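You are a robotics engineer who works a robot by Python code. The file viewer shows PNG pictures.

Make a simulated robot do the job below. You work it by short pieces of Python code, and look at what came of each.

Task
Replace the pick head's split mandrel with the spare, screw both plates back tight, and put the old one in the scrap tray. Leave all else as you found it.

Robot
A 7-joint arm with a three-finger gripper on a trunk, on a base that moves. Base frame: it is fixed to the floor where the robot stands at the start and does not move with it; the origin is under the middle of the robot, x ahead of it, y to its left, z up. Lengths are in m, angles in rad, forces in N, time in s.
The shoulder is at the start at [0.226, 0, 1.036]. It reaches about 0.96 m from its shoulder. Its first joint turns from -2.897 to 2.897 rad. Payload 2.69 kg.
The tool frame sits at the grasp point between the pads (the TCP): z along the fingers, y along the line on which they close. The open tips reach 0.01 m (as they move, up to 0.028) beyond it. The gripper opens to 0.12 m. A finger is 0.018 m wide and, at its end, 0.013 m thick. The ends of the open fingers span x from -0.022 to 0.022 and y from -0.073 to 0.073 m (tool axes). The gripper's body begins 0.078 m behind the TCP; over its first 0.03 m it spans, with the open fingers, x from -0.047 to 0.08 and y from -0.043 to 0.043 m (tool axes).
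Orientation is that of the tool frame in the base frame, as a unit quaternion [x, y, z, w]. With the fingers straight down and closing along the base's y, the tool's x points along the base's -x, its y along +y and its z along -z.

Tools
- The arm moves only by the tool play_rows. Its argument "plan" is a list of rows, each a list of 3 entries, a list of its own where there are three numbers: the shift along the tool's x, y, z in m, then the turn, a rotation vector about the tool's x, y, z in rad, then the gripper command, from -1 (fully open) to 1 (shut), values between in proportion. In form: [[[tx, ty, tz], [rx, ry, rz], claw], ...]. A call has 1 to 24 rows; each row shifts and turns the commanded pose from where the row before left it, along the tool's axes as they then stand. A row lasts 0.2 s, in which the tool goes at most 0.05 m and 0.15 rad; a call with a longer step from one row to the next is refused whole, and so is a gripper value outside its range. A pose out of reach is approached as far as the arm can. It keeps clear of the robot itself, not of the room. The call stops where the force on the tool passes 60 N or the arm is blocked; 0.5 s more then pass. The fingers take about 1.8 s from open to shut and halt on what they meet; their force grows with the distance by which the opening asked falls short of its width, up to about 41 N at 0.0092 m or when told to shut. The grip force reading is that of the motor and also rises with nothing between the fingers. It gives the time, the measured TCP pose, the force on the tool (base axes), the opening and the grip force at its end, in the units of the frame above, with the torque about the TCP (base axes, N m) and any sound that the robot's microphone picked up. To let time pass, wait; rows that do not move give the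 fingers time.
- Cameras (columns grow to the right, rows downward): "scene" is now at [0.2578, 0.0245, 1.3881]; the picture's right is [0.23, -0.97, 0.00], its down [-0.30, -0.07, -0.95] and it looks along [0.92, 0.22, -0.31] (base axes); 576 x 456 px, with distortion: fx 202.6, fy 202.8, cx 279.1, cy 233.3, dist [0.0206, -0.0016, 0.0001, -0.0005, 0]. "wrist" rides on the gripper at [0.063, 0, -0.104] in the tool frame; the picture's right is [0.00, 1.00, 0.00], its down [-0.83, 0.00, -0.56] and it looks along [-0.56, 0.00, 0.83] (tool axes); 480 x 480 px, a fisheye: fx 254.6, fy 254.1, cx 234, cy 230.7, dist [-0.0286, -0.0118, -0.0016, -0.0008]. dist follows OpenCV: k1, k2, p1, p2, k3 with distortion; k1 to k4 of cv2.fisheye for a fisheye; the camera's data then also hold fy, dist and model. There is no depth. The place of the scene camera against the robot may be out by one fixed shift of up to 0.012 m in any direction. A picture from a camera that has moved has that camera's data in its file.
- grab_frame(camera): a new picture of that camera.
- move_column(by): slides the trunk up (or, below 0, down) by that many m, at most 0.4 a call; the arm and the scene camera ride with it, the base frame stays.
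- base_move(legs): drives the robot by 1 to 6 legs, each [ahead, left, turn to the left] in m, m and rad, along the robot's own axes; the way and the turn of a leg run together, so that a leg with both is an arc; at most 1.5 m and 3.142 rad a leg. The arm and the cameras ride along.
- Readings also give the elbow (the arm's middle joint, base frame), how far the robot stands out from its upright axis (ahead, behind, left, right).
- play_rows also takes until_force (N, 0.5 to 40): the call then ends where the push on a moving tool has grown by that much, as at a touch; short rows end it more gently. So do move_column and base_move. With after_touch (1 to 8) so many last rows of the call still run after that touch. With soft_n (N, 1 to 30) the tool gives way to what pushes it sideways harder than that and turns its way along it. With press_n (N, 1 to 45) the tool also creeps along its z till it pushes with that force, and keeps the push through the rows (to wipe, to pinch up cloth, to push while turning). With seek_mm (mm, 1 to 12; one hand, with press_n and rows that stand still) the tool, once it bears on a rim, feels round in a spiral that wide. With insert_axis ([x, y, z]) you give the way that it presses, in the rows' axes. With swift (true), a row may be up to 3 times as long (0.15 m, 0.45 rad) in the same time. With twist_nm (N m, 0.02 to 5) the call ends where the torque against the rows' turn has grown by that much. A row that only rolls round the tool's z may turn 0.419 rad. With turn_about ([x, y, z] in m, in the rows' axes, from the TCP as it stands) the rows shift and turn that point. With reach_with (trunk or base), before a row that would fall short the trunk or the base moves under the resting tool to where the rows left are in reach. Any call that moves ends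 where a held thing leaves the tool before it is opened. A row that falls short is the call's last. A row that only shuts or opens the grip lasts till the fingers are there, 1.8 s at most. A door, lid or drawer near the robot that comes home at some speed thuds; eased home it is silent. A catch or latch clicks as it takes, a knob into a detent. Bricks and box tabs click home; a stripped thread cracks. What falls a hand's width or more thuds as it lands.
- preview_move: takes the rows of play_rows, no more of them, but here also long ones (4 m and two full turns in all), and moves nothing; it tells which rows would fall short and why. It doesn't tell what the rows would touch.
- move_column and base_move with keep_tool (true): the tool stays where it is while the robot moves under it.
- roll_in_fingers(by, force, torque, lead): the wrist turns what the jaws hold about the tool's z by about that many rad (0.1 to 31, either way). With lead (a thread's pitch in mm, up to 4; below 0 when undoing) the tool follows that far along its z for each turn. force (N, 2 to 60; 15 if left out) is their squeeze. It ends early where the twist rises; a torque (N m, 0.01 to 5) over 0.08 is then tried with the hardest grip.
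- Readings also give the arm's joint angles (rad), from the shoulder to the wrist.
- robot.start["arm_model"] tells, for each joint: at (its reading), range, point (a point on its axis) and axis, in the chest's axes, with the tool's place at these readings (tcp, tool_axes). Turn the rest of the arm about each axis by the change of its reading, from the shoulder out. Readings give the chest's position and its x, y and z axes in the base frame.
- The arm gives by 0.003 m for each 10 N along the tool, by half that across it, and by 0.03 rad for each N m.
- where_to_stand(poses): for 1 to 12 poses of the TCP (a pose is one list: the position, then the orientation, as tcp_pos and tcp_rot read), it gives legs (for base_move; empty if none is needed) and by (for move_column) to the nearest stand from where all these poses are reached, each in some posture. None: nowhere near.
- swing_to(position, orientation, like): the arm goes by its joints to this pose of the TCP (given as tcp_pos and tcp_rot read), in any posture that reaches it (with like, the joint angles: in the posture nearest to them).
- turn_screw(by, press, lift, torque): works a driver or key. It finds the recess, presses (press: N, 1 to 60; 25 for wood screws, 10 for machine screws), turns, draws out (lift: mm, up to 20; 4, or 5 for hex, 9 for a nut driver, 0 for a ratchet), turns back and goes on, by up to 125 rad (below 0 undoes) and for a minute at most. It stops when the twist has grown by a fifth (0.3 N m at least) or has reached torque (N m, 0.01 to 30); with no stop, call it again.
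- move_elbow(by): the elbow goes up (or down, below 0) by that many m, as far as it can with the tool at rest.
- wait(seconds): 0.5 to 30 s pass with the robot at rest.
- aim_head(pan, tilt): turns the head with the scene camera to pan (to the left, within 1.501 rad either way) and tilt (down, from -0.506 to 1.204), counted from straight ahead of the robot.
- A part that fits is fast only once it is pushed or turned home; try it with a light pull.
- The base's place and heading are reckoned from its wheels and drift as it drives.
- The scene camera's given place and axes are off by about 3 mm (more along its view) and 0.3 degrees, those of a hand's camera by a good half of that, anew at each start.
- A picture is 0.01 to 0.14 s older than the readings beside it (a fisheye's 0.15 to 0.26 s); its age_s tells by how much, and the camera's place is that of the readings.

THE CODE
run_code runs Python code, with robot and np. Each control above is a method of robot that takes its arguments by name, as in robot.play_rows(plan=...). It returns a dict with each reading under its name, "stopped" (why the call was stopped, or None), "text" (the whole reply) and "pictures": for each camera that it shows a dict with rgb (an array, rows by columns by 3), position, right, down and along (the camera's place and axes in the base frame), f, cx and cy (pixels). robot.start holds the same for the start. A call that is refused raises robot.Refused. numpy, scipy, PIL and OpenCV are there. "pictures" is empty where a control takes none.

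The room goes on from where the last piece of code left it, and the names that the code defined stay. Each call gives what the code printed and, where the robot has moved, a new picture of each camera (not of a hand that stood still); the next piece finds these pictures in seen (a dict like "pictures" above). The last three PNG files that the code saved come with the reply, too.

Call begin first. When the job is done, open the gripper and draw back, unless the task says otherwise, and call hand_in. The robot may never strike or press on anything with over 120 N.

Request:
begin()

```text
The code runs in /workdir/runs/start0.
time_s: 0.0
tcp_pos: [0.3277, 0.419, 1.1133]
tcp_rot: [0.0, 1.0, 0.0, 0.0]
contact_force: [0.1, 0.9, 0.2]
wrist_torque: [0.02, -0.03, 0.0]
width: 0.1199
finger_force: 0.1
joint angles: [-0.356, 2.028, -1.117, 1.682, 2.11, -1.918, 2.244]
elbow: [0.5132, 0.1394, 1.2067]
trunk travel left (down, up): [-0.613, 0.0]
robot x, y, heading: [-0.0029, 0.0014, 0.001]
stands out: [0.585, 0.306, 0.5, 0.306]
chest position: [0.1256, -0.0002, 1.0357]
chest axes: [[1.0, 0.0, 0.0], [0.0, 1.0, 0.0], [0.0, 0.0, 1.0]]
head pan, tilt: [0.237, 0.318]
at 0 s; pictures: scene, wrist
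```

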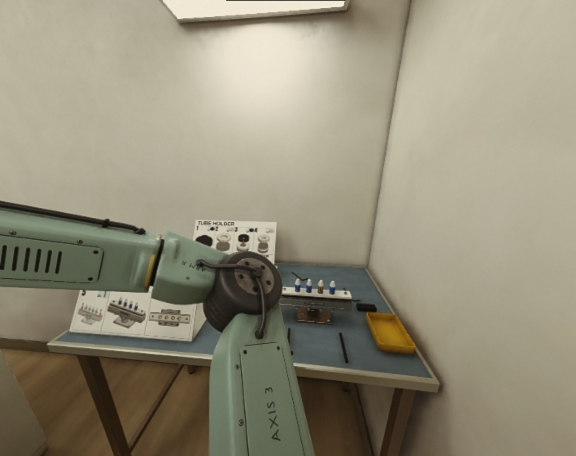

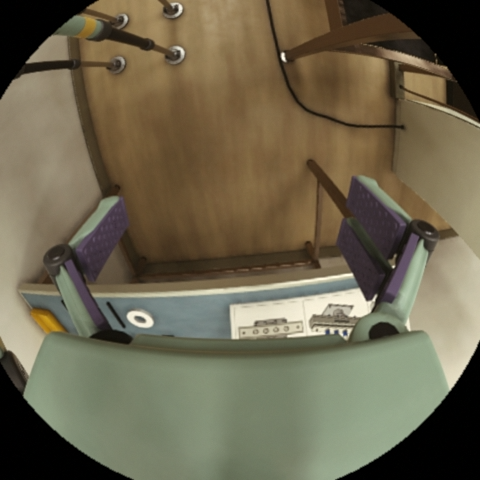

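```python
import json
from PIL import Image
s=robot.start
for k,v in s.items():
    if k=='pictures':
        for c,p in v.items(): print(c,{a:(b if a!='rgb' else b.shape) for a,b in p.items()})
    else: print(k,v)
im=Image.fromarray(s['pictures']['scene']['rgb']).crop((40,200,460,420)).resize((1680,880),Image.LANCZOS); im.save('a.png')
```

```text
stopped None
text time_s: 0.0
tcp_pos: [0.3277, 0.419, 1.1133]
tcp_rot: [0.0, 1.0, 0.0, 0.0]
contact_force: [0.1, 0.9, 0.2]
wrist_torque: [0.02, -0.03, 0.0]
width: 0.1199
finger_force: 0.1
joint angles: [-0.356, 2.028, -1.117, 1.682, 2.11, -1.918, 2.244]
elbow: [0.5132, 0.1394, 1.2067]
trunk travel left (down, up): [-0.613, 0.0]
robot x, y, heading: [-0.0029, 0.0014, 0.001]
stands out: [0.585, 0.306, 0.5, 0.306]
chest position: [0.1256, -0.0002, 1.0357]
chest axes: [[1.0, 0.0, 0.0], [0.0, 1.0, 0.0], [0.0, 0.0, 1.0]]
head pan, tilt: [0.237, 0.318]
time_s 0.0
tcp_pos [0.3277, 0.419, 1.1133]
tcp_rot [0.0, 1.0, 0.0, 0.0]
contact_force [0.1, 0.9, 0.2]
wrist_torque [0.02, -0.03, 0.0]
width 0.1199
finger_force 0.1
joint angles [-0.356, 2.028, -1.117, 1.682, 2.11, -1.918, 2.244]
elbow [0.5132, 0.1394, 1.2067]
trunk travel left (down, up) [-0.613, 0.0]
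robot x, y, heading [-0.0029, 0.0014, 0.001]
stands out [0.585, 0.306, 0.5, 0.306]
chest position [0.1256, -0.0002, 1.0357]
chest axes [[1.0, 0.0, 0.0], [0.0, 1.0, 0.0], [0.0, 0.0, 1.0]]
head pan, tilt [0.237, 0.318]
scene {'position': array([0.2578, 0.0245, 1.3881]), 'right': array([ 0.2345, -0.9721,  0.    ]), 'down': array([-0.3032, -0.0732, -0.9501]), 'along': array([ 0.9236,  0.2228, -0.3119]), 'f': 202.6, 'cx': 279.1, 'cy': 233.3, 'fy': 202.8, 'dist': array([ 0.0206, -0.0016,  0.0001, -0.0005,  0.    ]), 'model': 'radial', 'age_s': 0.04, 'rgb': (456, 576, 3)}
wrist {'position': array([0.2647, 0.4187, 1.2198]), 'right': array([-0.0051,  1.    , -0.0011]), 'down': array([0.8317, 0.0048, 0.5552]), 'along': array([ 0.5551,  0.0019, -0.8317]), 'f': 254.6, 'cx': 234.0, 'cy': 230.7, 'fy': 254.1, 'dist': array([-0.0286, -0.0118, -0.0016, -0.0008]), 'model': 'fisheye', 'age_s': 0.196, 'rgb': (480, 480, 3)}
arm_model {'at': [-0.35692, 2.02877, -1.11701, 1.6832, 2.11098, -1.91899, 2.24484], 'range': [[-2.86234, 2.86234], [-1.15192, 2.16421], [-2.56563, 2.56563], [0.03491, 2.56563], [-2.86234, 2.86234], [-2.00713, 2.00713], [-3.00197, 3.00197]], 'point': [[0.1, 0.0, 0.1], [0.1, 0.0, 0.0], [0.1908, 0.0338, 0.0477], [0.3851, 0.1401, 0.173], [0.345, 0.2388, 0.2294], [0.2013, 0.4186, 0.3129], [0.2013, 0.4186, 0.2429]], 'axis': [[0.0, 0.0, -1.0], [0.3493, -0.937, 0.0], [0.8404, 0.3133, 0.4421], [-0.2192, -0.5496, 0.8062], [-0.5868, 0.7344, 0.3411], [0.7813, 0.6242, 0.0], [0.0, 0.0, -1.0]], 'slides': [False, False, False, False, False, False, False], 'tcp': [0.2014, 0.4186, 0.0775], 'tool_axes': [[-1.0, 0.0, 0.0], [0.0, 1.0, 0.0], [0.0, 0.0, -1.0]]}
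at 0 s; pictures: a.png
```

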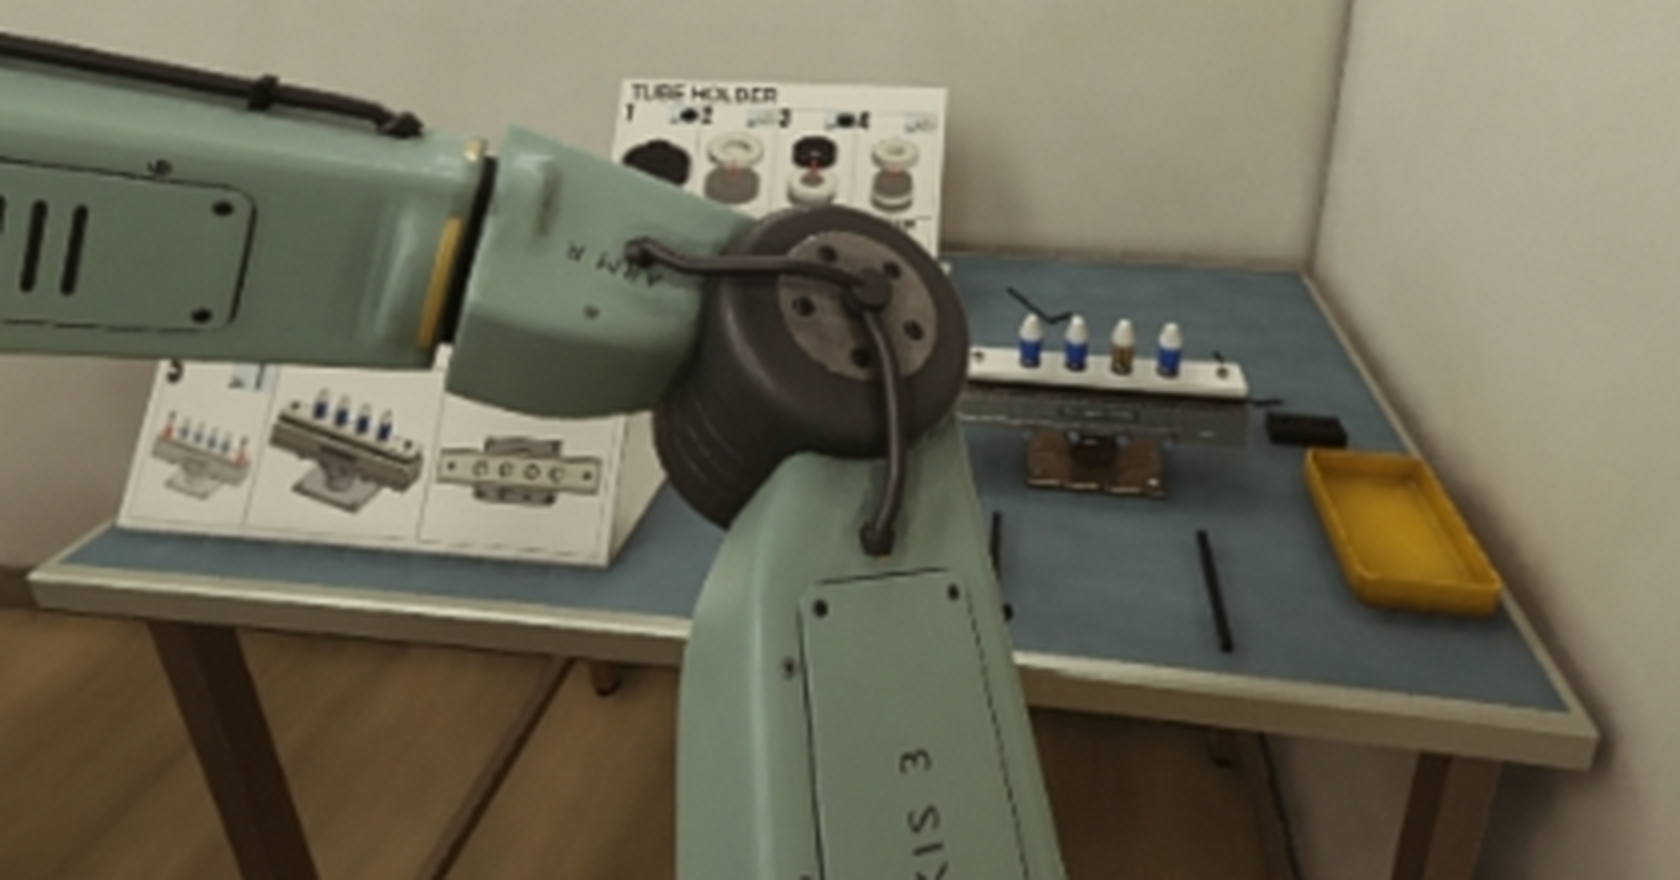

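```python
import cv2, time
from scipy.spatial.transform import Rotation as R
from PIL import ImageDraw
np.set_printoptions(precision=4,suppress=True,linewidth=150)
def Kmat(p): return np.array([[p['f'],0,p['cx']],[0,p.get('fy',p['f']),p['cy']],[0,0,1.]])
def Rcam(p): return np.array([p['right'],p['down'],p['along']]).T
def ray(p,u,v):
    pt=np.array([[[u,v]]],float)
    if p['model']=='fisheye': q=cv2.fisheye.undistortPoints(pt,Kmat(p),np.array(p['dist'],float))
    else: q=cv2.undistortPoints(pt,Kmat(p),np.array(p['dist'],float))
    d=Rcam(p)@np.array([q[0,0,0],q[0,0,1],1.]); return np.array(p['position']),d/np.linalg.norm(d)
def proj(p,X):
    X=np.atleast_2d(np.array(X,float)); c=(X-np.array(p['position']))@Rcam(p)
    if p['model']=='fisheye':
        r=np.hypot(c[:,0],c[:,1]); th=np.arctan2(r,c[:,2]); k=p['dist']
        td=th*(1+k[0]*th**2+k[1]*th**4+k[2]*th**6+k[3]*th**8)
        s=td/np.maximum(r,1e-12)
        q=np.stack([p['f']*c[:,0]*s+p['cx'],p['fy']*c[:,1]*s+p['cy']],1)
    else:
        q=cv2.projectPoints(c[:,None,:],np.zeros(3),np.zeros(3),Kmat(p),np.array(p['dist'],float))[0][:,0]
    return q if len(q)>1 else q[0]
def onz(p,u,v,z):
    o,d=ray(p,u,v); return o+d*(z-o[2])/d[2]
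def tri(obs):
    A=np.zeros((3,3));b=np.zeros(3)
    for p,u,v in obs:
        o,d=ray(p,u,v); M=np.eye(3)-np.outer(d,d); A+=M;b+=M@o
    X=np.linalg.solve(A,b)
    return X,[np.round(proj(p,X)-[u,v],1) for p,u,v in obs]
def crop(p,box,s,name,grid=0):
    im=Image.fromarray(p['rgb'] if isinstance(p,dict) else p).crop(box); im=im.resize((int(im.width*s),int(im.height*s)),Image.BICUBIC)
    if grid:
        d=ImageDraw.Draw(im)
        for x in range((box[0]//grid+1)*grid,box[2],grid):
            X=(x-box[0]+.5)*s; d.line([X,0,X,8],fill='red'); d.text((X+2,8),str(x),fill='red')
        for y in range((box[1]//grid+1)*grid,box[3],grid):
            Y=(y-box[1]+.5)*s; d.line([0,Y,8,Y],fill='red'); d.text((10,Y-5),str(y),fill='red')
    im.save(name)
S0=robot.start['pictures']['scene'];W0=robot.start['pictures']['wrist']
print(tri([(S0,439,383),(W0,20,287)]))
for z in (0.7,0.75,0.8,0.85,0.9): print(z,onz(S0,439,383,z),onz(S0,48,343,z),onz(S0,366,267,z),onz(S0,314,320,z))
r=robot.move_elbow(by=-0.25); print(r['text'])
```

```text
(array([ 0.7546, -0.3006,  0.8308]), [array([-0.4, -1. ]), array([-0.2, -0.6])])
0.7 [ 0.8679 -0.3767  0.7   ] [0.6855 1.0944 0.7   ] [ 1.6858 -0.2758  0.7   ] [1.0596 0.0483 0.7   ]
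0.75 [ 0.8236 -0.3475  0.75  ] [0.6544 1.0167 0.75  ] [ 1.5821 -0.254   0.75  ] [1.0014 0.0466 0.75  ]
0.8 [ 0.7792 -0.3184  0.8   ] [0.6233 0.9389 0.8   ] [ 1.4783 -0.2322  0.8   ] [0.9431 0.0448 0.8   ]
0.85 [ 0.7349 -0.2892  0.85  ] [0.5922 0.8612 0.85  ] [ 1.3745 -0.2104  0.85  ] [0.8848 0.0431 0.85  ]
0.9 [ 0.6906 -0.2601  0.9   ] [0.5612 0.7834 0.9   ] [ 1.2708 -0.1885  0.9   ] [0.8266 0.0414 0.9   ]
time_s: 0.7
tcp_pos: [0.3279, 0.419, 1.1134]
tcp_rot: [0.001, 1.0, 0.001, -0.001]
contact_force: [-0.3, -0.5, -0.4]
wrist_torque: [-0.04, 0.02, -0.04]
width: 0.1199
finger_force: 0.1
joint angles: [-0.408, 1.936, -1.045, 1.686, 2.039, -2.005, 2.3]
elbow: [0.515, 0.1617, 1.1846]
out of reach, approached as far as the arm can: row 1
trunk travel left (down, up): [-0.613, 0.0]
robot x, y, heading: [-0.0029, 0.0014, 0.001]
stands out: [0.586, 0.306, 0.5, 0.306]
chest position: [0.1255, -0.0003, 1.0371]
chest axes: [[1.0, 0.0, 0.0], [0.0, 1.0, 0.0], [0.0, 0.0, 1.0]]
head pan, tilt: [0.237, 0.318]
at 1 s; pictures: scene, wrist
```

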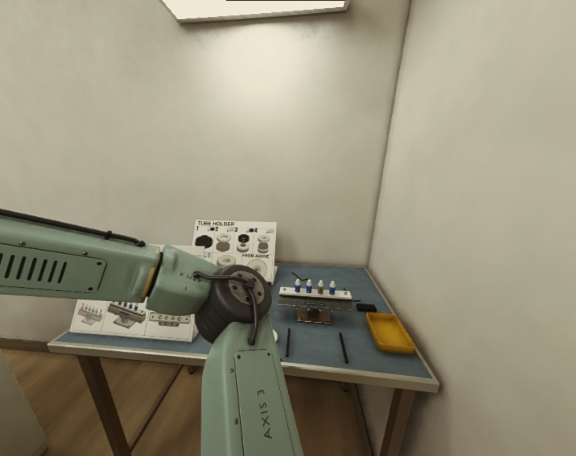

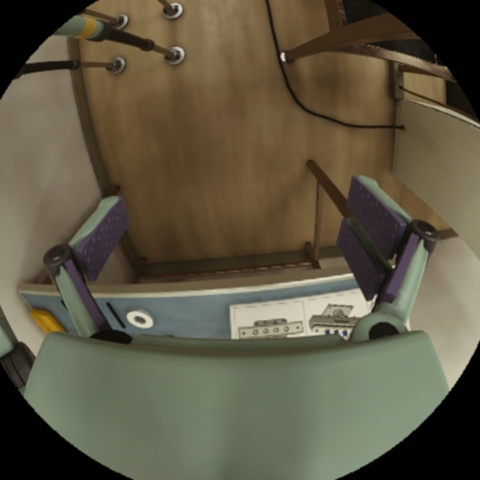

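```python
st={'r':r,'g':-1.0}
def upd(r):
    st['r']=r; return r
def pose():
    r=st['r']; return np.array(r['tcp_pos'],float),R.from_quat(r['tcp_rot'])
def brief(r):
    ex=[l for l in r['text'].split('\n') if not any(l.startswith(k) for k in ('time_s','tcp_','contact_force','wrist_torque','width','finger_force','joint angles','elbow','trunk travel','robot x','stands out','chest','head pan','at '))]
    print('t',r['time_s'],'pos',r['tcp_pos'],'rot',r['tcp_rot'],'F',r['contact_force'],'T',r['wrist_torque'],'w',r['width'],'ff',r['finger_force'],'q',r['joint angles'],'stop',r['stopped'],ex)
def rows_to(p0,R0,p1,R1,g,step=0.04,rstep=0.12,n=None):
    dr=(R0.inv()*R1).as_rotvec()
    if n is None: n=max(1,int(np.ceil(max(np.linalg.norm(p1-p0)/step,np.linalg.norm(dr)/rstep))))
    rows=[];Rc=R0
    for i in range(n):
        rows.append([Rc.inv().apply((p1-p0)/n).tolist(),(dr/n).tolist(),float(g)])
        Rc=Rc*R.from_rotvec(dr/n)
    return rows
def goto(p=None,Rt=None,g=None,step=0.04,rstep=0.12,quiet=False,**kw):
    p0,R0=pose()
    p1=p0 if p is None else np.array(p,float); R1=R0 if Rt is None else Rt
    if g is None: g=st['g']
    st['g']=g
    rows=rows_to(p0,R0,p1,R1,g,step,rstep)
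    for i in range(0,len(rows),24):
        r=upd(robot.play_rows(plan=rows[i:i+24],**kw))
        if r['stopped'] or 'out of reach' in r['text']: break
    if not quiet or r['stopped']: brief(r)
    return r
def prev(p,Rt):
    p0,R0=pose()
    rows=rows_to(p0,R0,np.array(p,float),Rt,st['g'],n=8)
    print(robot.preview_move(plan=rows)['text'])
DOWN=R.from_quat([0,1,0,0])
def ori(yaw=0,tilt=0,roll=0):
    # yaw about base z (deg), tilt forward (deg), roll about tool z
    return R.from_euler('z',yaw,degrees=True)*R.from_euler('y',-tilt,degrees=True)*DOWN*R.from_euler('z',roll,degrees=True)
print(ori(0,45).as_matrix())
prev([0.5,0.55,1.1],ori(8,25))
prev([0.5,0.55,1.1],ori(8,45))
```

```text
[[-0.7071  0.      0.7071]
 [ 0.      1.      0.    ]
 [-0.7071  0.     -0.7071]]
every row is in reach
every row is in reach
at 1 s; pictures: scene, wrist
```

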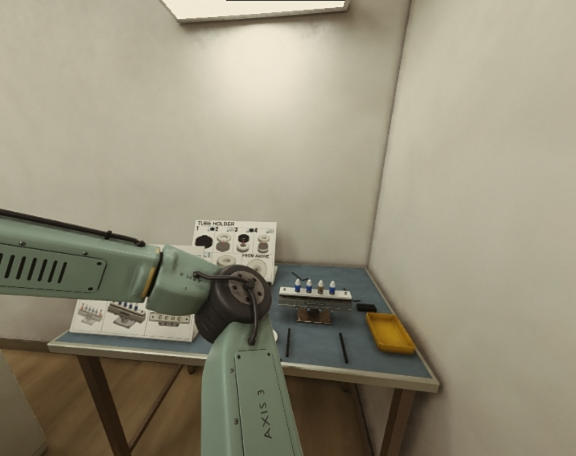

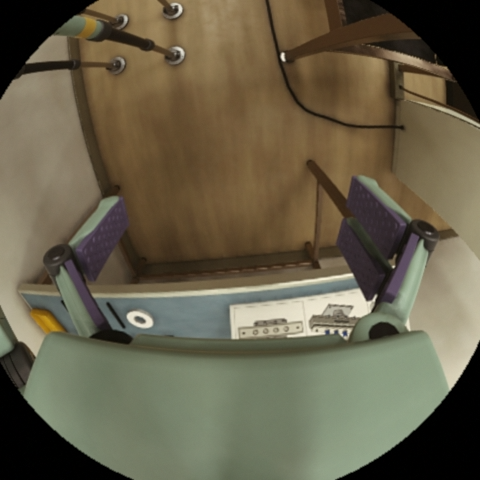

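```python
r=goto([0.55,0.58,1.04],ori(8,50))
def flip(p,name,s=2,box=(0,0,480,340)):
    im=Image.fromarray(p['rgb']).crop(box).rotate(180); im.resize((int(im.width*s),int(im.height*s)),Image.BICUBIC).save(name)
w=robot.grab_frame(camera='wrist')['pictures']['wrist']; flip(w,'a.png',3)
```

```text
t 2.8 pos [0.5483, 0.5793, 1.0393] rot [-0.065, 0.903, 0.026, 0.423] F [0.4, 0.5, -0.4] T [0.01, 0.0, 0.02] w 0.1199 ff 0.1 q [-0.588, 1.998, -1.667, 1.408, 1.155, -1.761, 1.749] stop None ["joints allow a turn about the tool's z of: [1.396, -4.712]"]
at 3 s; pictures: scene, wrist, a.png
```

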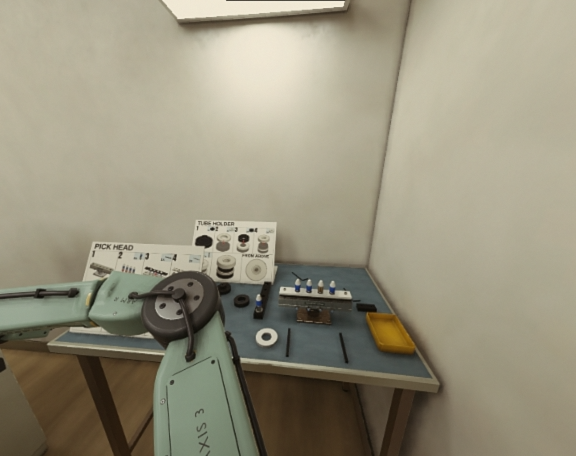

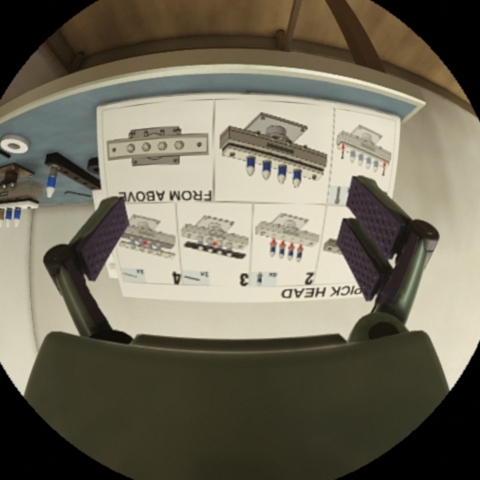

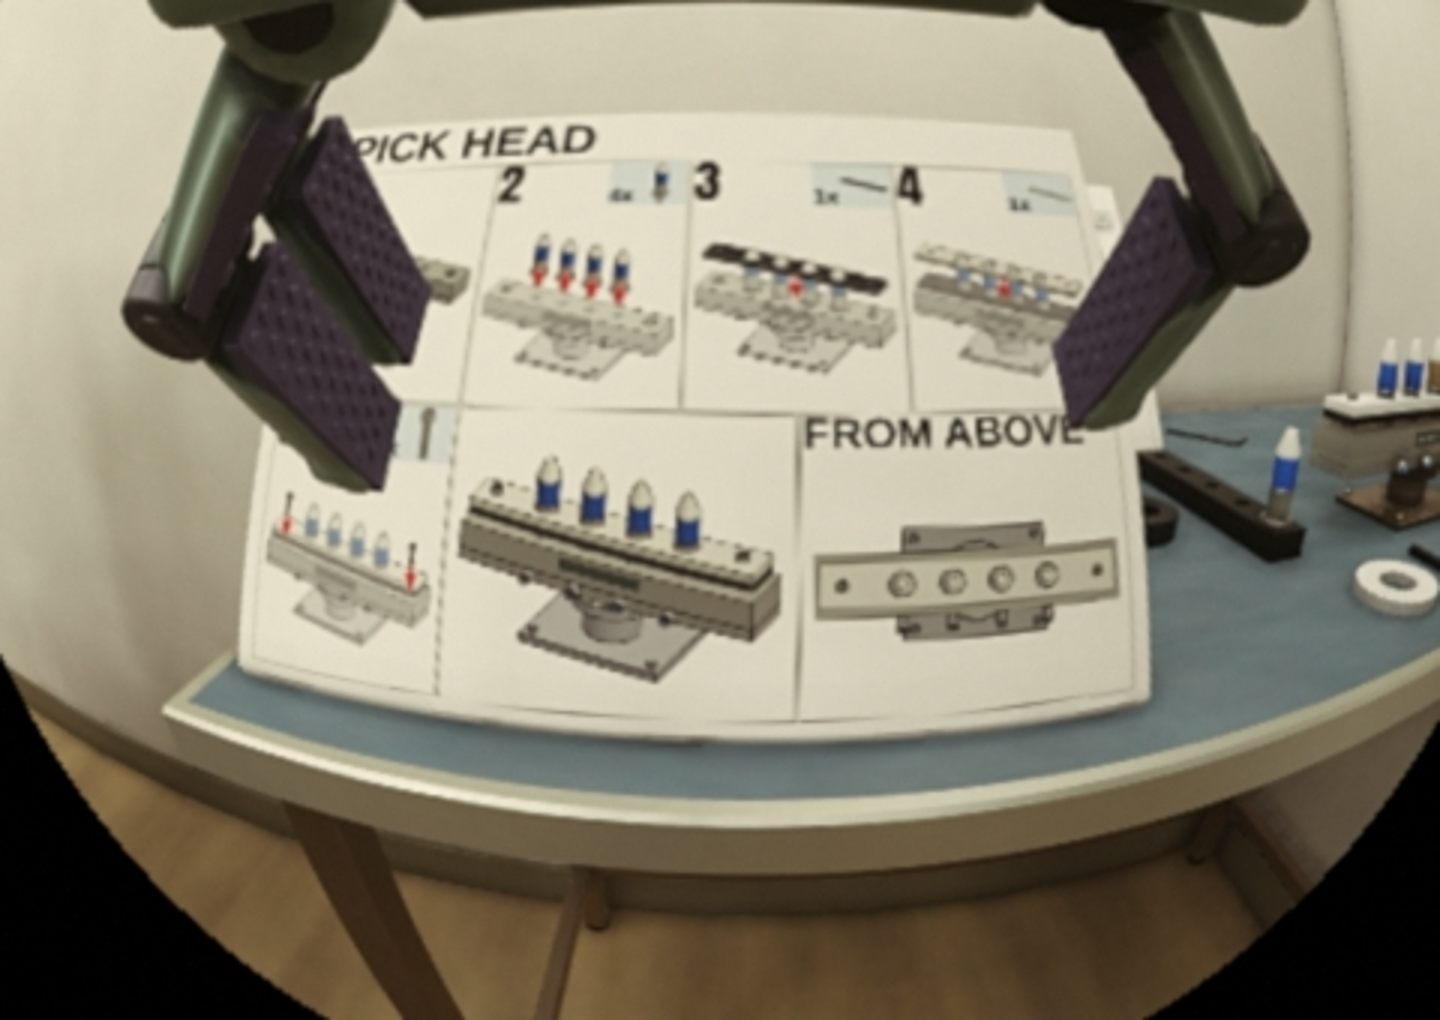

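```python
r=goto([0.59,0.67,1.06],ori(8,55))
w=robot.grab_frame(camera='wrist')['pictures']['wrist']; flip(w,'a.png',4,(90,20,420,300))
r=goto([0.61,0.53,1.08],ori(8,55))
w=robot.grab_frame(camera='wrist')['pictures']['wrist']; flip(w,'b.png',4,(90,20,420,300))
```

```text
t 3.9 pos [0.5918, 0.6697, 1.0612] rot [-0.062, 0.887, 0.033, 0.457] F [0.1, -0.3, 0.0] T [0.02, 0.01, -0.01] w 0.1199 ff 0.1 q [-0.885, 1.93, -1.791, 0.831, 1.028, -1.606, 1.492] stop None ["joints allow a turn about the tool's z of: [1.571, -4.538]"]
t 5.1 pos [0.6085, 0.5304, 1.0798] rot [-0.064, 0.883, 0.037, 0.464] F [0.4, 0.5, -0.4] T [0.0, 0.02, 0.01] w 0.1199 ff 0.0 q [-0.382, 2.03, -1.578, 1.545, 1.07, -1.744, 1.691] stop None ["joints allow a turn about the tool's z of: [1.396, -4.712]"]
at 5 s; pictures: scene, wrist, a.png, b.png
```

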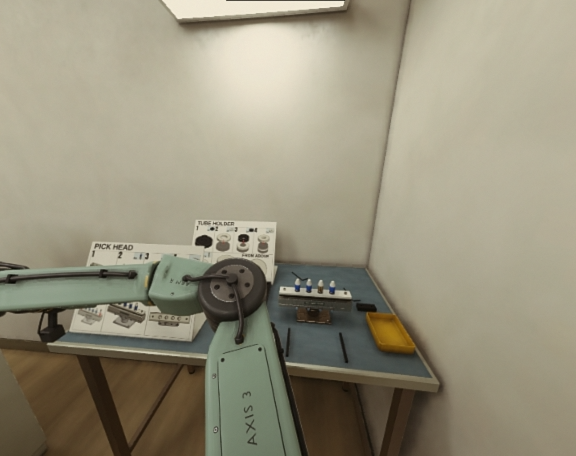

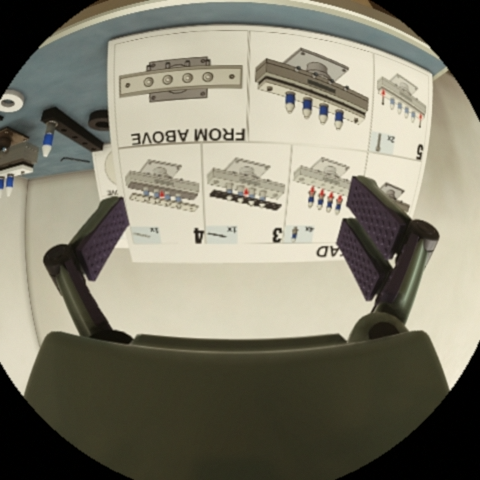

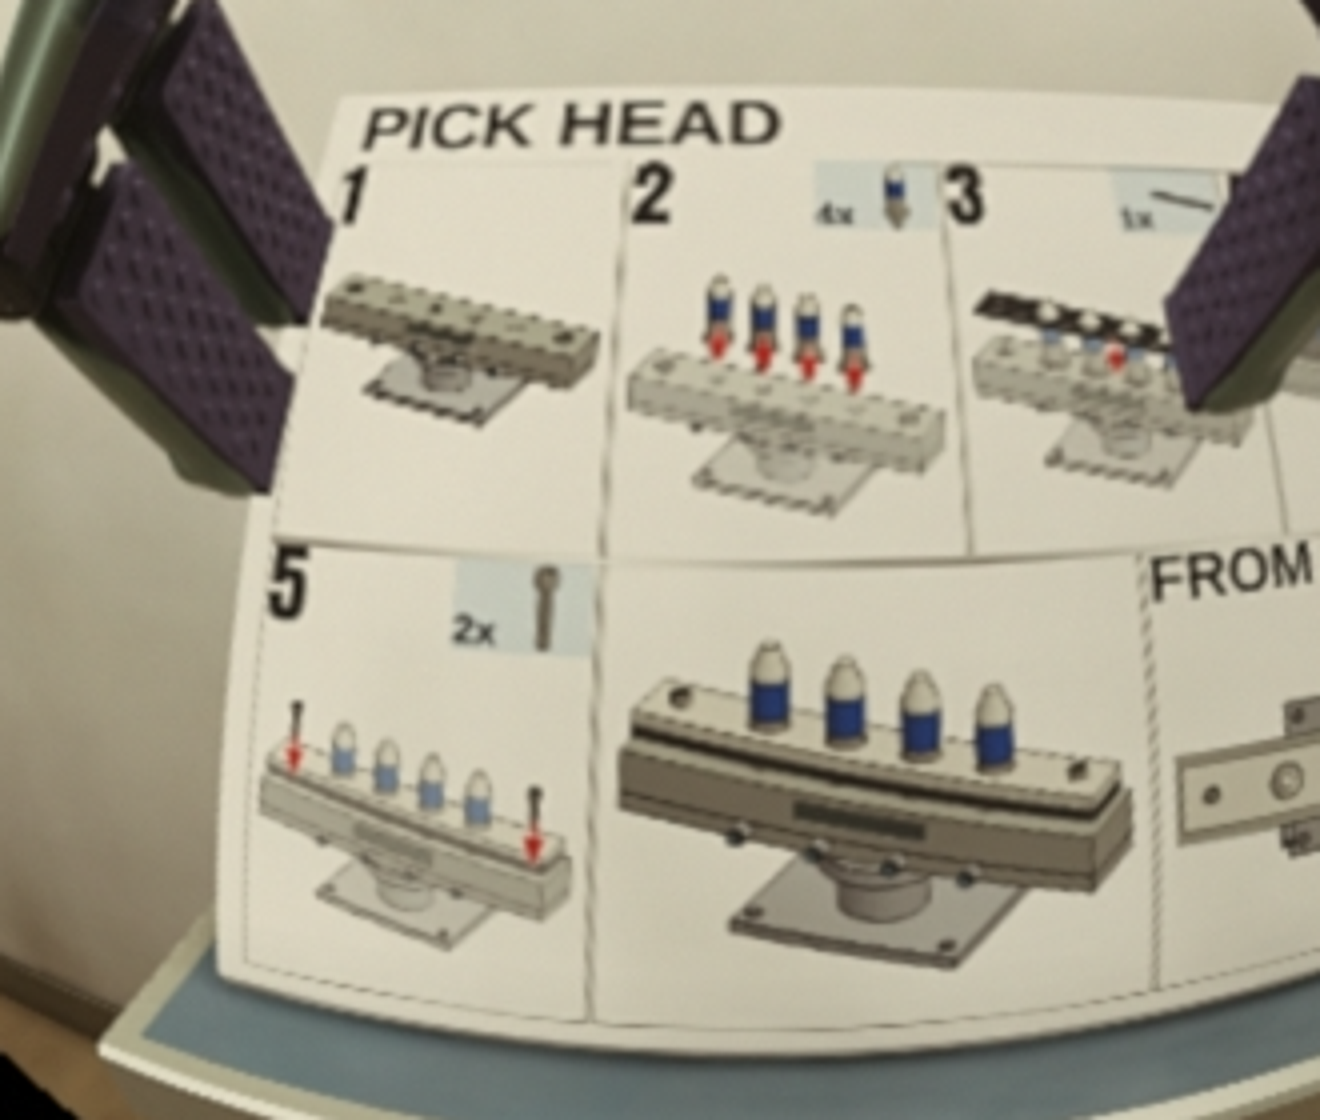

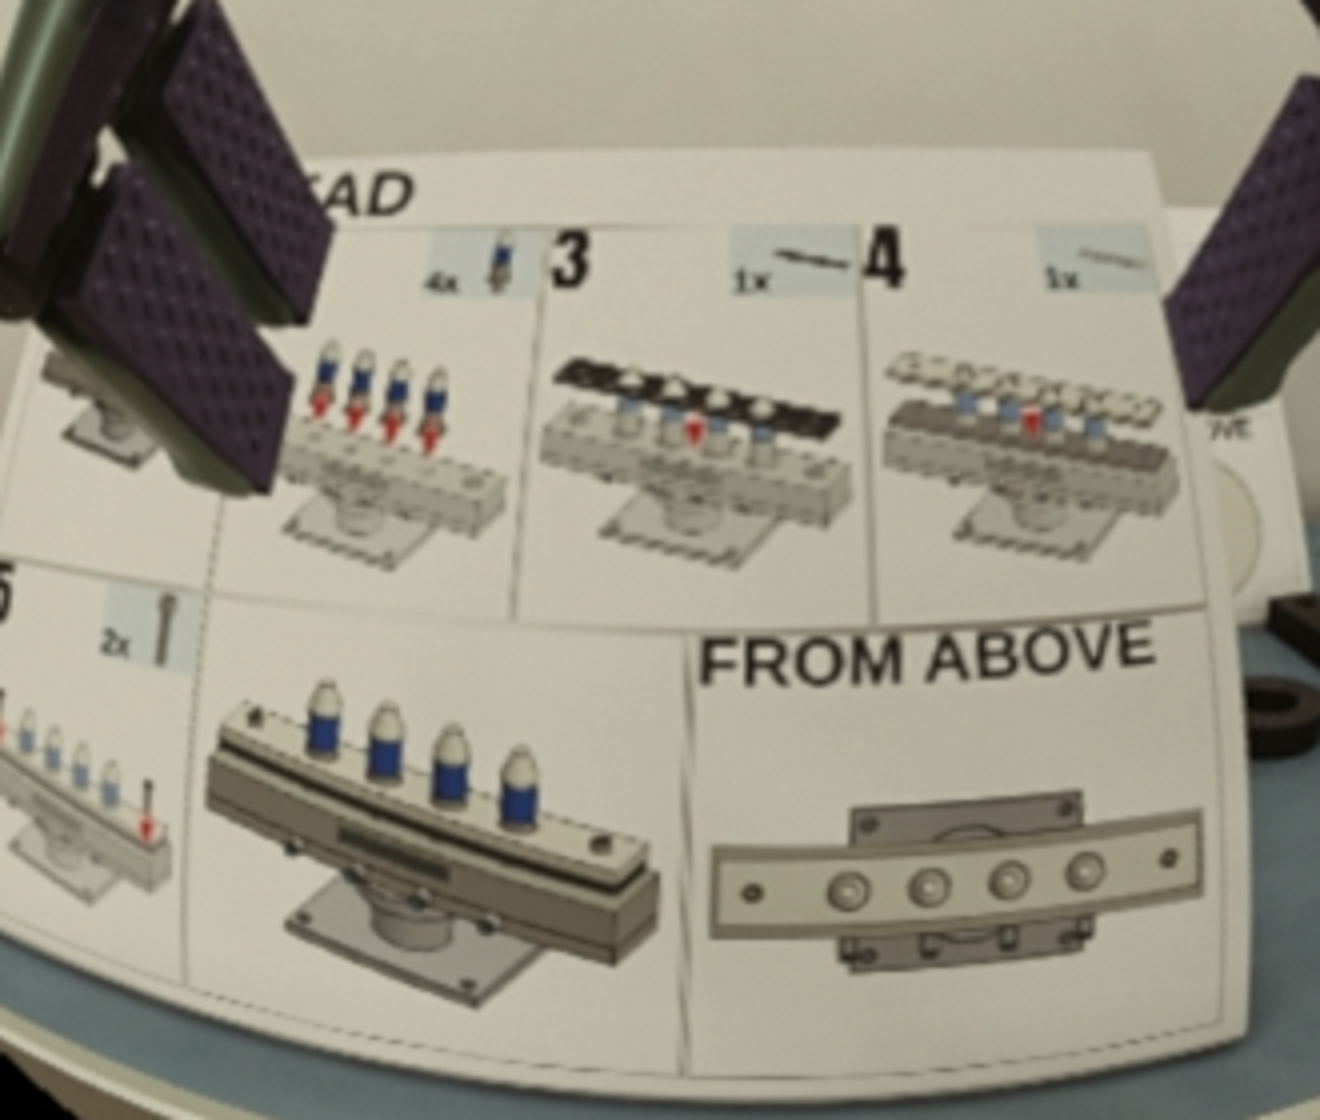

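```python
prev([0.62,0.1,1.1],ori(7,25))
r=goto([0.56,0.45,1.1],ori(7,40))
r=goto([0.68,0.05,1.08],ori(7,25))
def grab(c='wrist'):
    return robot.grab_frame(camera=c)['pictures'][c]
W1=grab(); flip(W1,'a.png',3)
```

```text
every row is in reach
t 6.2 pos [0.5592, 0.4505, 1.1022] rot [-0.056, 0.937, 0.021, 0.343] F [0.0, -0.3, -0.1] T [0.0, 0.01, 0.03] w 0.1199 ff 0.0 q [-0.211, 2.042, -1.323, 1.695, 1.37, -1.897, 1.709] stop None ["joints allow a turn about the tool's z of: [1.222, -4.712]"]
t 8.8 pos [0.6787, 0.0491, 1.0796] rot [-0.056, 0.975, 0.012, 0.212] F [-1.1, 0.5, -0.4] T [0.02, 0.01, -0.02] w 0.1199 ff 0.0 q [0.972, 1.845, -0.998, 2.028, 1.712, -1.719, 1.021] stop None ["joints allow a turn about the tool's z of: [1.92, -4.014]"]
at 9 s; pictures: scene, wrist, a.png
```

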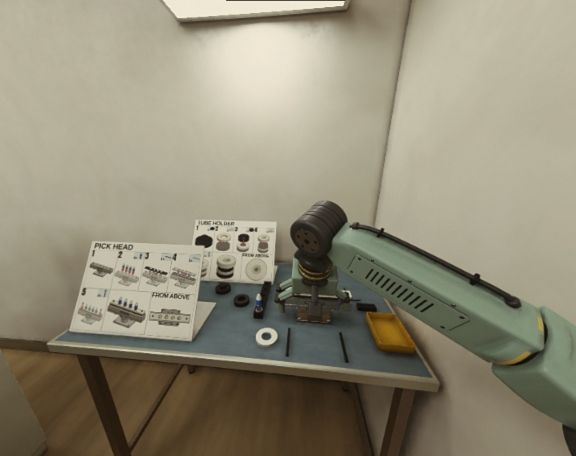

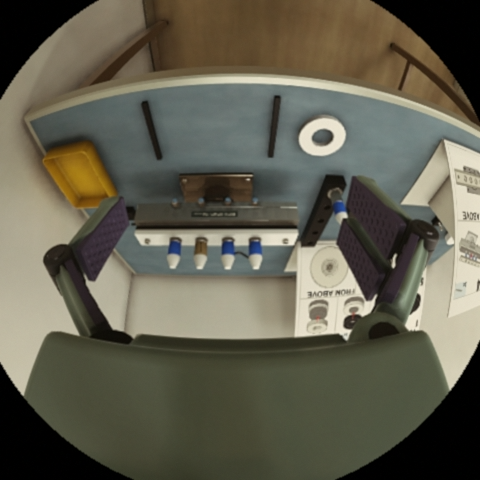

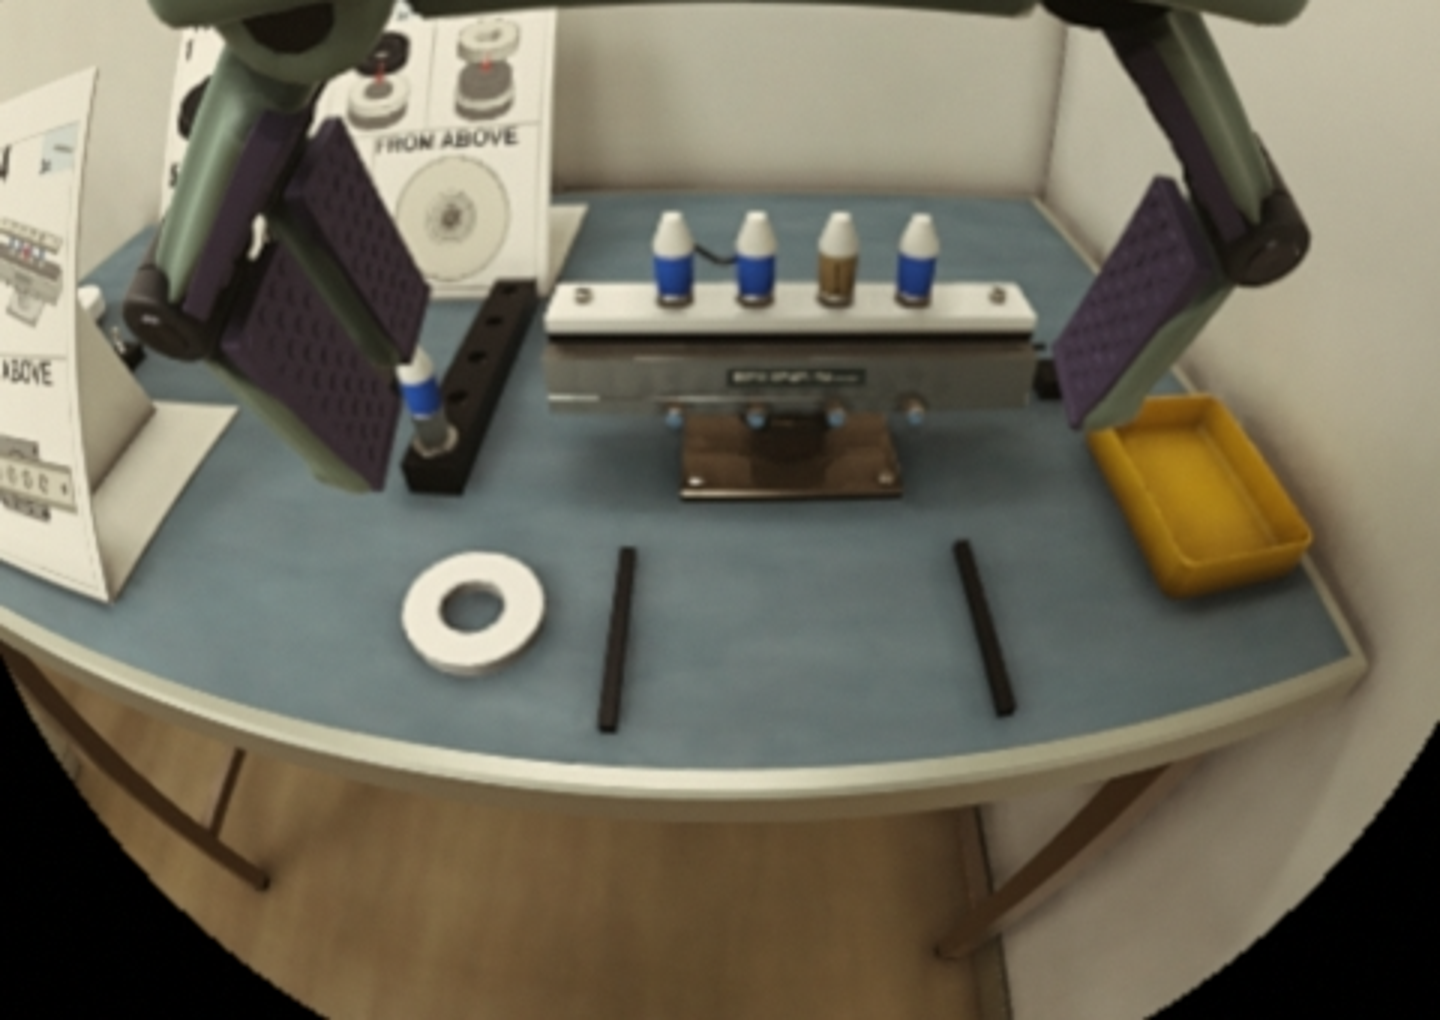

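```python
print(st['r']['text'])
S1=grab('scene')
for nm,a,b in [('corner',(S0,439,383),(W1,24,118)),('far corner',(S0,366,267),(W1,135,274)),('ring',(S1,266,337),(W1,322,137)),('tipR',(S0,333,280),(W1,173,268)),('tipL',(S0,297,279),(W1,255,269))]:
    print(nm,tri([a,b]))
crop(S1,(150,200,450,400),5,'a.png',20)
```

```text
time_s: 8.8
tcp_pos: [0.6787, 0.0491, 1.0796]
tcp_rot: [-0.056, 0.975, 0.012, 0.212]
contact_force: [-1.1, 0.5, -0.4]
wrist_torque: [0.02, 0.01, -0.02]
width: 0.1199
finger_force: 0.0
joint angles: [0.972, 1.845, -0.998, 2.028, 1.712, -1.719, 1.021]
elbow: [0.4436, -0.2635, 1.1524]
joints allow a turn about the tool's z of: [1.92, -4.014]
trunk travel left (down, up): [-0.613, 0.0]
robot x, y, heading: [-0.0029, 0.0014, 0.001]
stands out: [0.699, 0.306, 0.306, 0.333]
chest position: [0.1258, -0.0003, 1.0359]
chest axes: [[1.0, 0.0001, -0.0003], [-0.0001, 1.0, -0.0002], [0.0003, 0.0002, 1.0]]
head pan, tilt: [0.237, 0.318]
corner (array([ 0.7501, -0.2991,  0.8388]), [array([ 0.5, -1.6]), array([ 1. , -2.3])])
far corner (array([ 1.3943, -0.213 ,  0.842 ]), [array([-0.2, -0.3]), array([-0.4, -0.4])])
ring (array([0.7929, 0.2017, 0.8252]), [array([-0.3, -0.6]), array([-0.8, -1.2])])
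tipR (array([ 0.9247, -0.0127,  1.0027]), [array([-0.2, -0.2]), array([-0.5, -0.4])])
tipL (array([0.8985, 0.1086, 1.0061]), [array([ 1.1, -0.5]), array([ 2.8, -1.4])])
at 9 s; pictures: a.png
```

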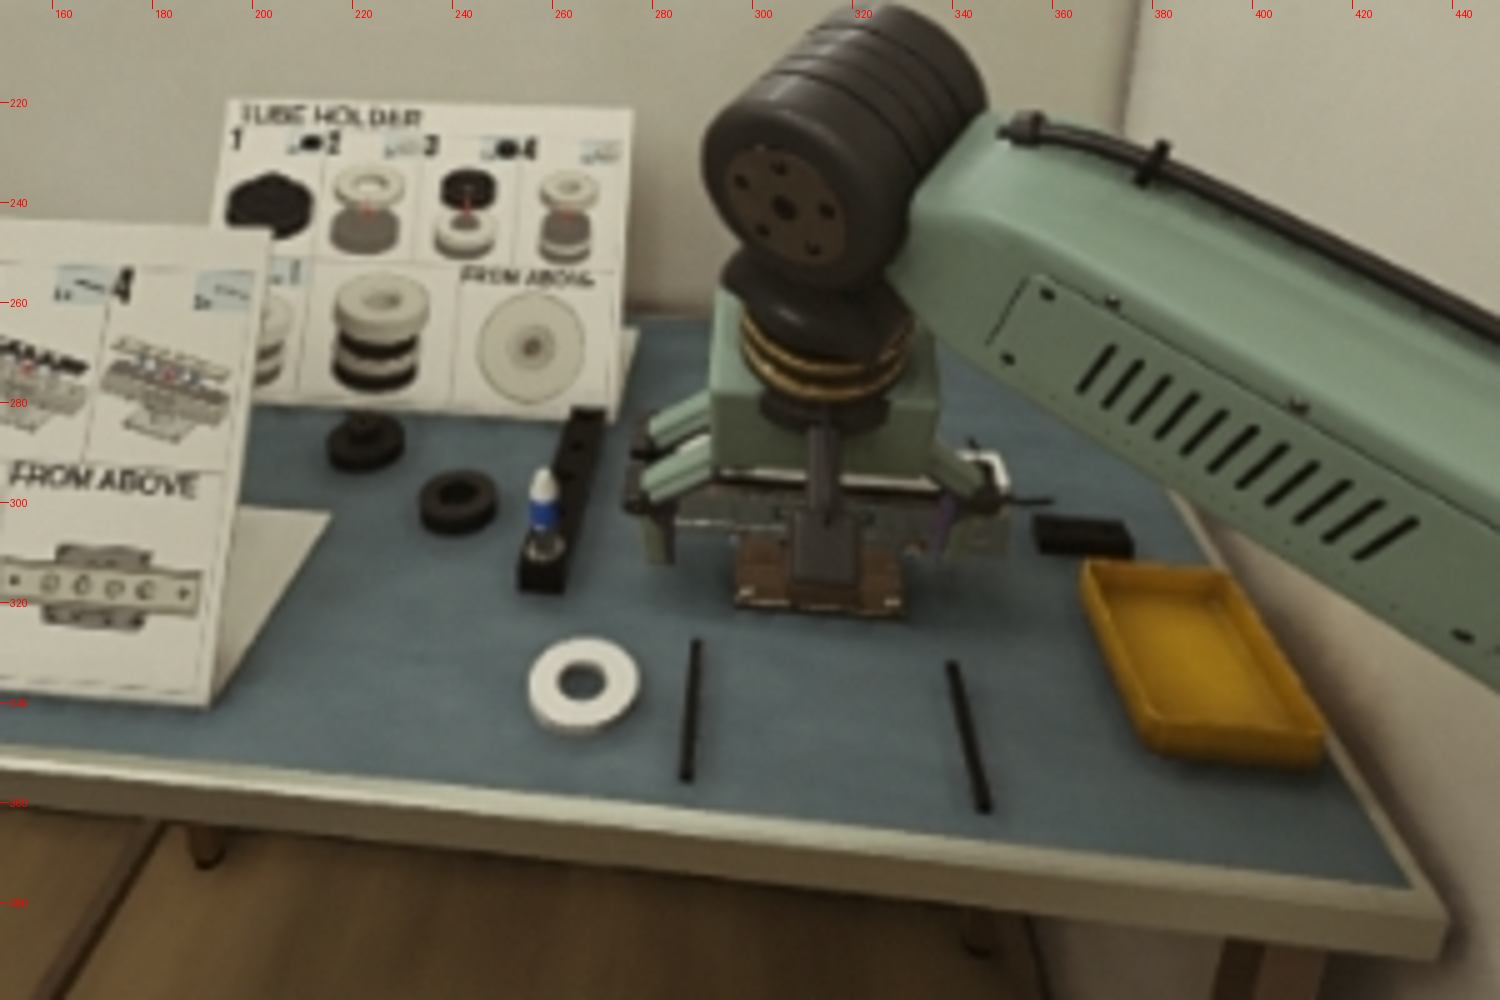

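```python
r=upd(robot.move_elbow(by=0.2)); print(r['text'])
r=upd(robot.base_move(legs=[[0.0,0.10,0.0]])); print(r['text'])
```

```text
time_s: 9.8
tcp_pos: [0.6771, 0.0494, 1.0791]
tcp_rot: [-0.056, 0.975, 0.009, 0.214]
contact_force: [-0.6, -1.0, 0.3]
wrist_torque: [0.0, 0.0, 0.03]
width: 0.1199
finger_force: 0.0
joint angles: [1.155, 2.162, -1.145, 2.03, 1.934, -1.375, 0.939]
elbow: [0.3757, -0.2537, 1.2498]
out of reach, approached as far as the arm can: row 1
trunk travel left (down, up): [-0.613, 0.0]
robot x, y, heading: [-0.0029, 0.0014, 0.001]
stands out: [0.699, 0.306, 0.306, 0.326]
chest position: [0.1254, -0.0004, 1.0366]
chest axes: [[1.0, 0.0, 0.0002], [0.0, 1.0, -0.0002], [-0.0002, 0.0002, 1.0]]
head pan, tilt: [0.237, 0.318]
time_s: 11.5
tcp_pos: [0.6775, 0.1468, 1.0791]
tcp_rot: [-0.056, 0.975, 0.011, 0.214]
contact_force: [-0.2, -0.4, -0.4]
wrist_torque: [-0.01, 0.0, -0.01]
width: 0.1199
finger_force: 0.1
joint angles: [1.155, 2.157, -1.143, 2.03, 1.934, -1.377, 0.937]
elbow: [0.3702, -0.1551, 1.2474]
trunk travel left (down, up): [-0.613, 0.0]
robot x, y, heading: [-0.0014, 0.0966, -0.002]
stands out: [0.699, 0.306, 0.306, 0.327]
chest position: [0.1247, 0.0983, 1.0358]
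chest axes: [[1.0, -0.0001, 0.0], [0.0001, 1.0, -0.0002], [0.0, 0.0002, 1.0]]
head pan, tilt: [0.237, 0.318]
at 11 s; pictures: scene, wrist
```

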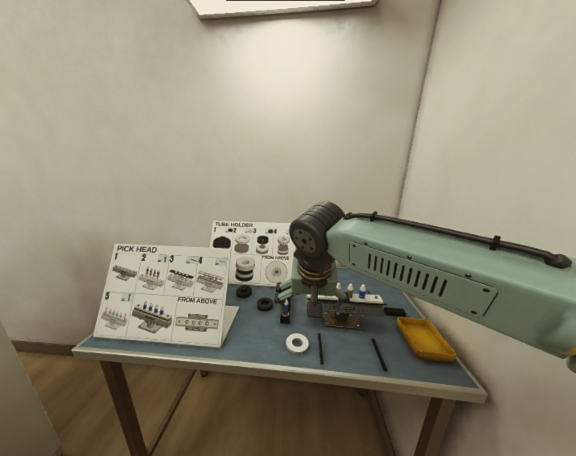

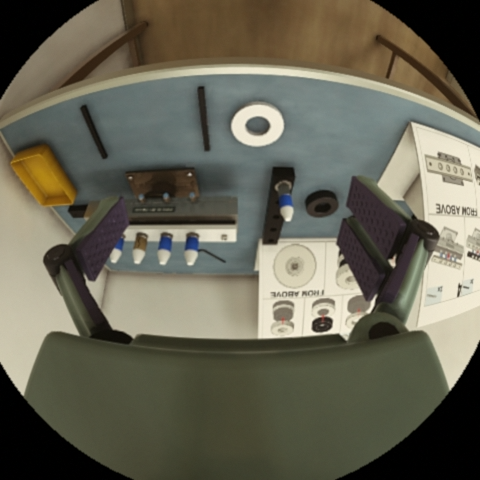

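```python
W2=grab()
r=goto([0.62,0.12,1.1],ori(7,25))
q=st['r']['joint angles']; like=[-q[0],q[1],-q[2],q[3],-q[4],q[5],-q[6]]
try:
    r=upd(robot.swing_to(position=[0.66,0.08,1.1],orientation=ori(7,20).as_quat().tolist(),like=like)); print(r['text'])
except robot.Refused as e: print('refused',e)
```

```text
t 12.3 pos [0.6201, 0.1205, 1.1008] rot [-0.06, 0.974, 0.013, 0.217] F [-1.2, -0.7, -0.2] T [-0.02, -0.04, -0.03] w 0.1199 ff 0.1 q [1.216, 1.969, -0.906, 2.147, 1.913, -1.609, 0.988] stop None ["joints allow a turn about the tool's z of: [0.698, -4.014]"]
refused it found no way there; nothing moved
at 12 s; pictures: scene, wrist
```

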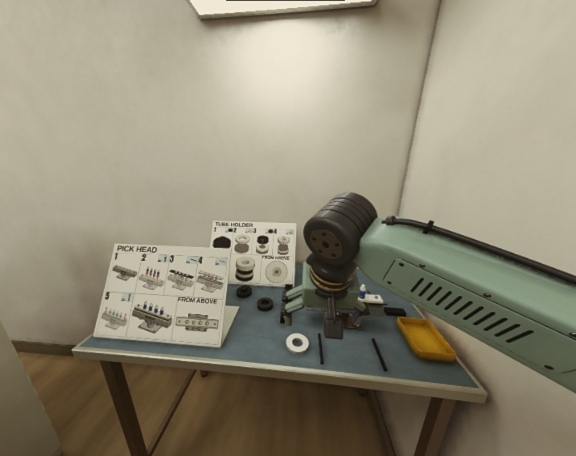

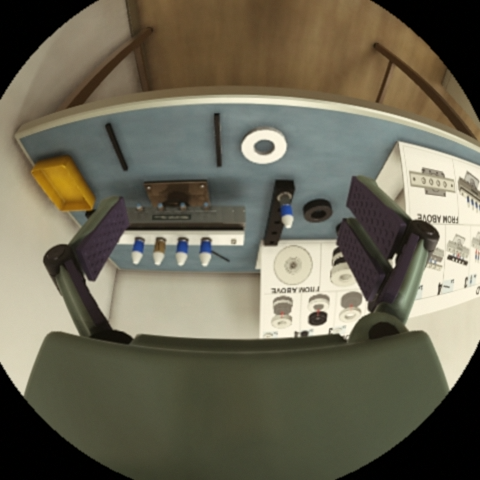

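```python
r=upd(robot.base_move(legs=[[0.0,0.08,0.0]])); brief(r)
r=goto([0.64,0.08,1.12],ori(7,20))
r=upd(robot.base_move(legs=[[0.21,0.0,0.0]])); print(r['text'])
r=upd(robot.aim_head(pan=-0.2,tilt=0.65))
W3=grab(); flip(W3,'a.png',3)
```

```text
t 13.8 pos [0.6196, 0.1991, 1.1002] rot [-0.06, 0.975, 0.012, 0.215] F [0.3, 0.1, 0.6] T [-0.03, 0.02, 0.04] w 0.1199 ff 0.0 q [1.215, 1.972, -0.908, 2.143, 1.915, -1.611, 0.988] stop None []
t 15.1 pos [0.6409, 0.0794, 1.1195] rot [-0.059, 0.983, 0.013, 0.173] F [-0.6, 0.4, -0.3] T [0.02, -0.02, 0.01] w 0.1199 ff 0.2 q [1.346, 1.876, -0.906, 1.937, 1.925, -1.752, 0.642] stop None ["joints allow a turn about the tool's z of: [0.873, -3.665]"]
time_s: 16.9
tcp_pos: [0.8483, 0.0832, 1.1194]
tcp_rot: [-0.06, 0.983, 0.012, 0.173]
contact_force: [0.1, -0.5, -0.7]
wrist_torque: [0.03, 0.03, 0.01]
width: 0.1199
finger_force: 0.0
joint angles: [1.346, 1.878, -0.906, 1.941, 1.923, -1.751, 0.646]
elbow: [0.5366, -0.1422, 1.164]
trunk travel left (down, up): [-0.613, 0.0]
robot x, y, heading: [0.2082, 0.1824, 0.003]
stands out: [0.661, 0.306, 0.306, 0.392]
chest position: [0.3336, 0.1788, 1.0355]
chest axes: [[1.0, 0.0023, -0.0005], [-0.0023, 1.0, 0.0], [0.0005, 0.0, 1.0]]
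head pan, tilt: [0.237, 0.318]
at 18 s; pictures: scene, wrist, a.png
```

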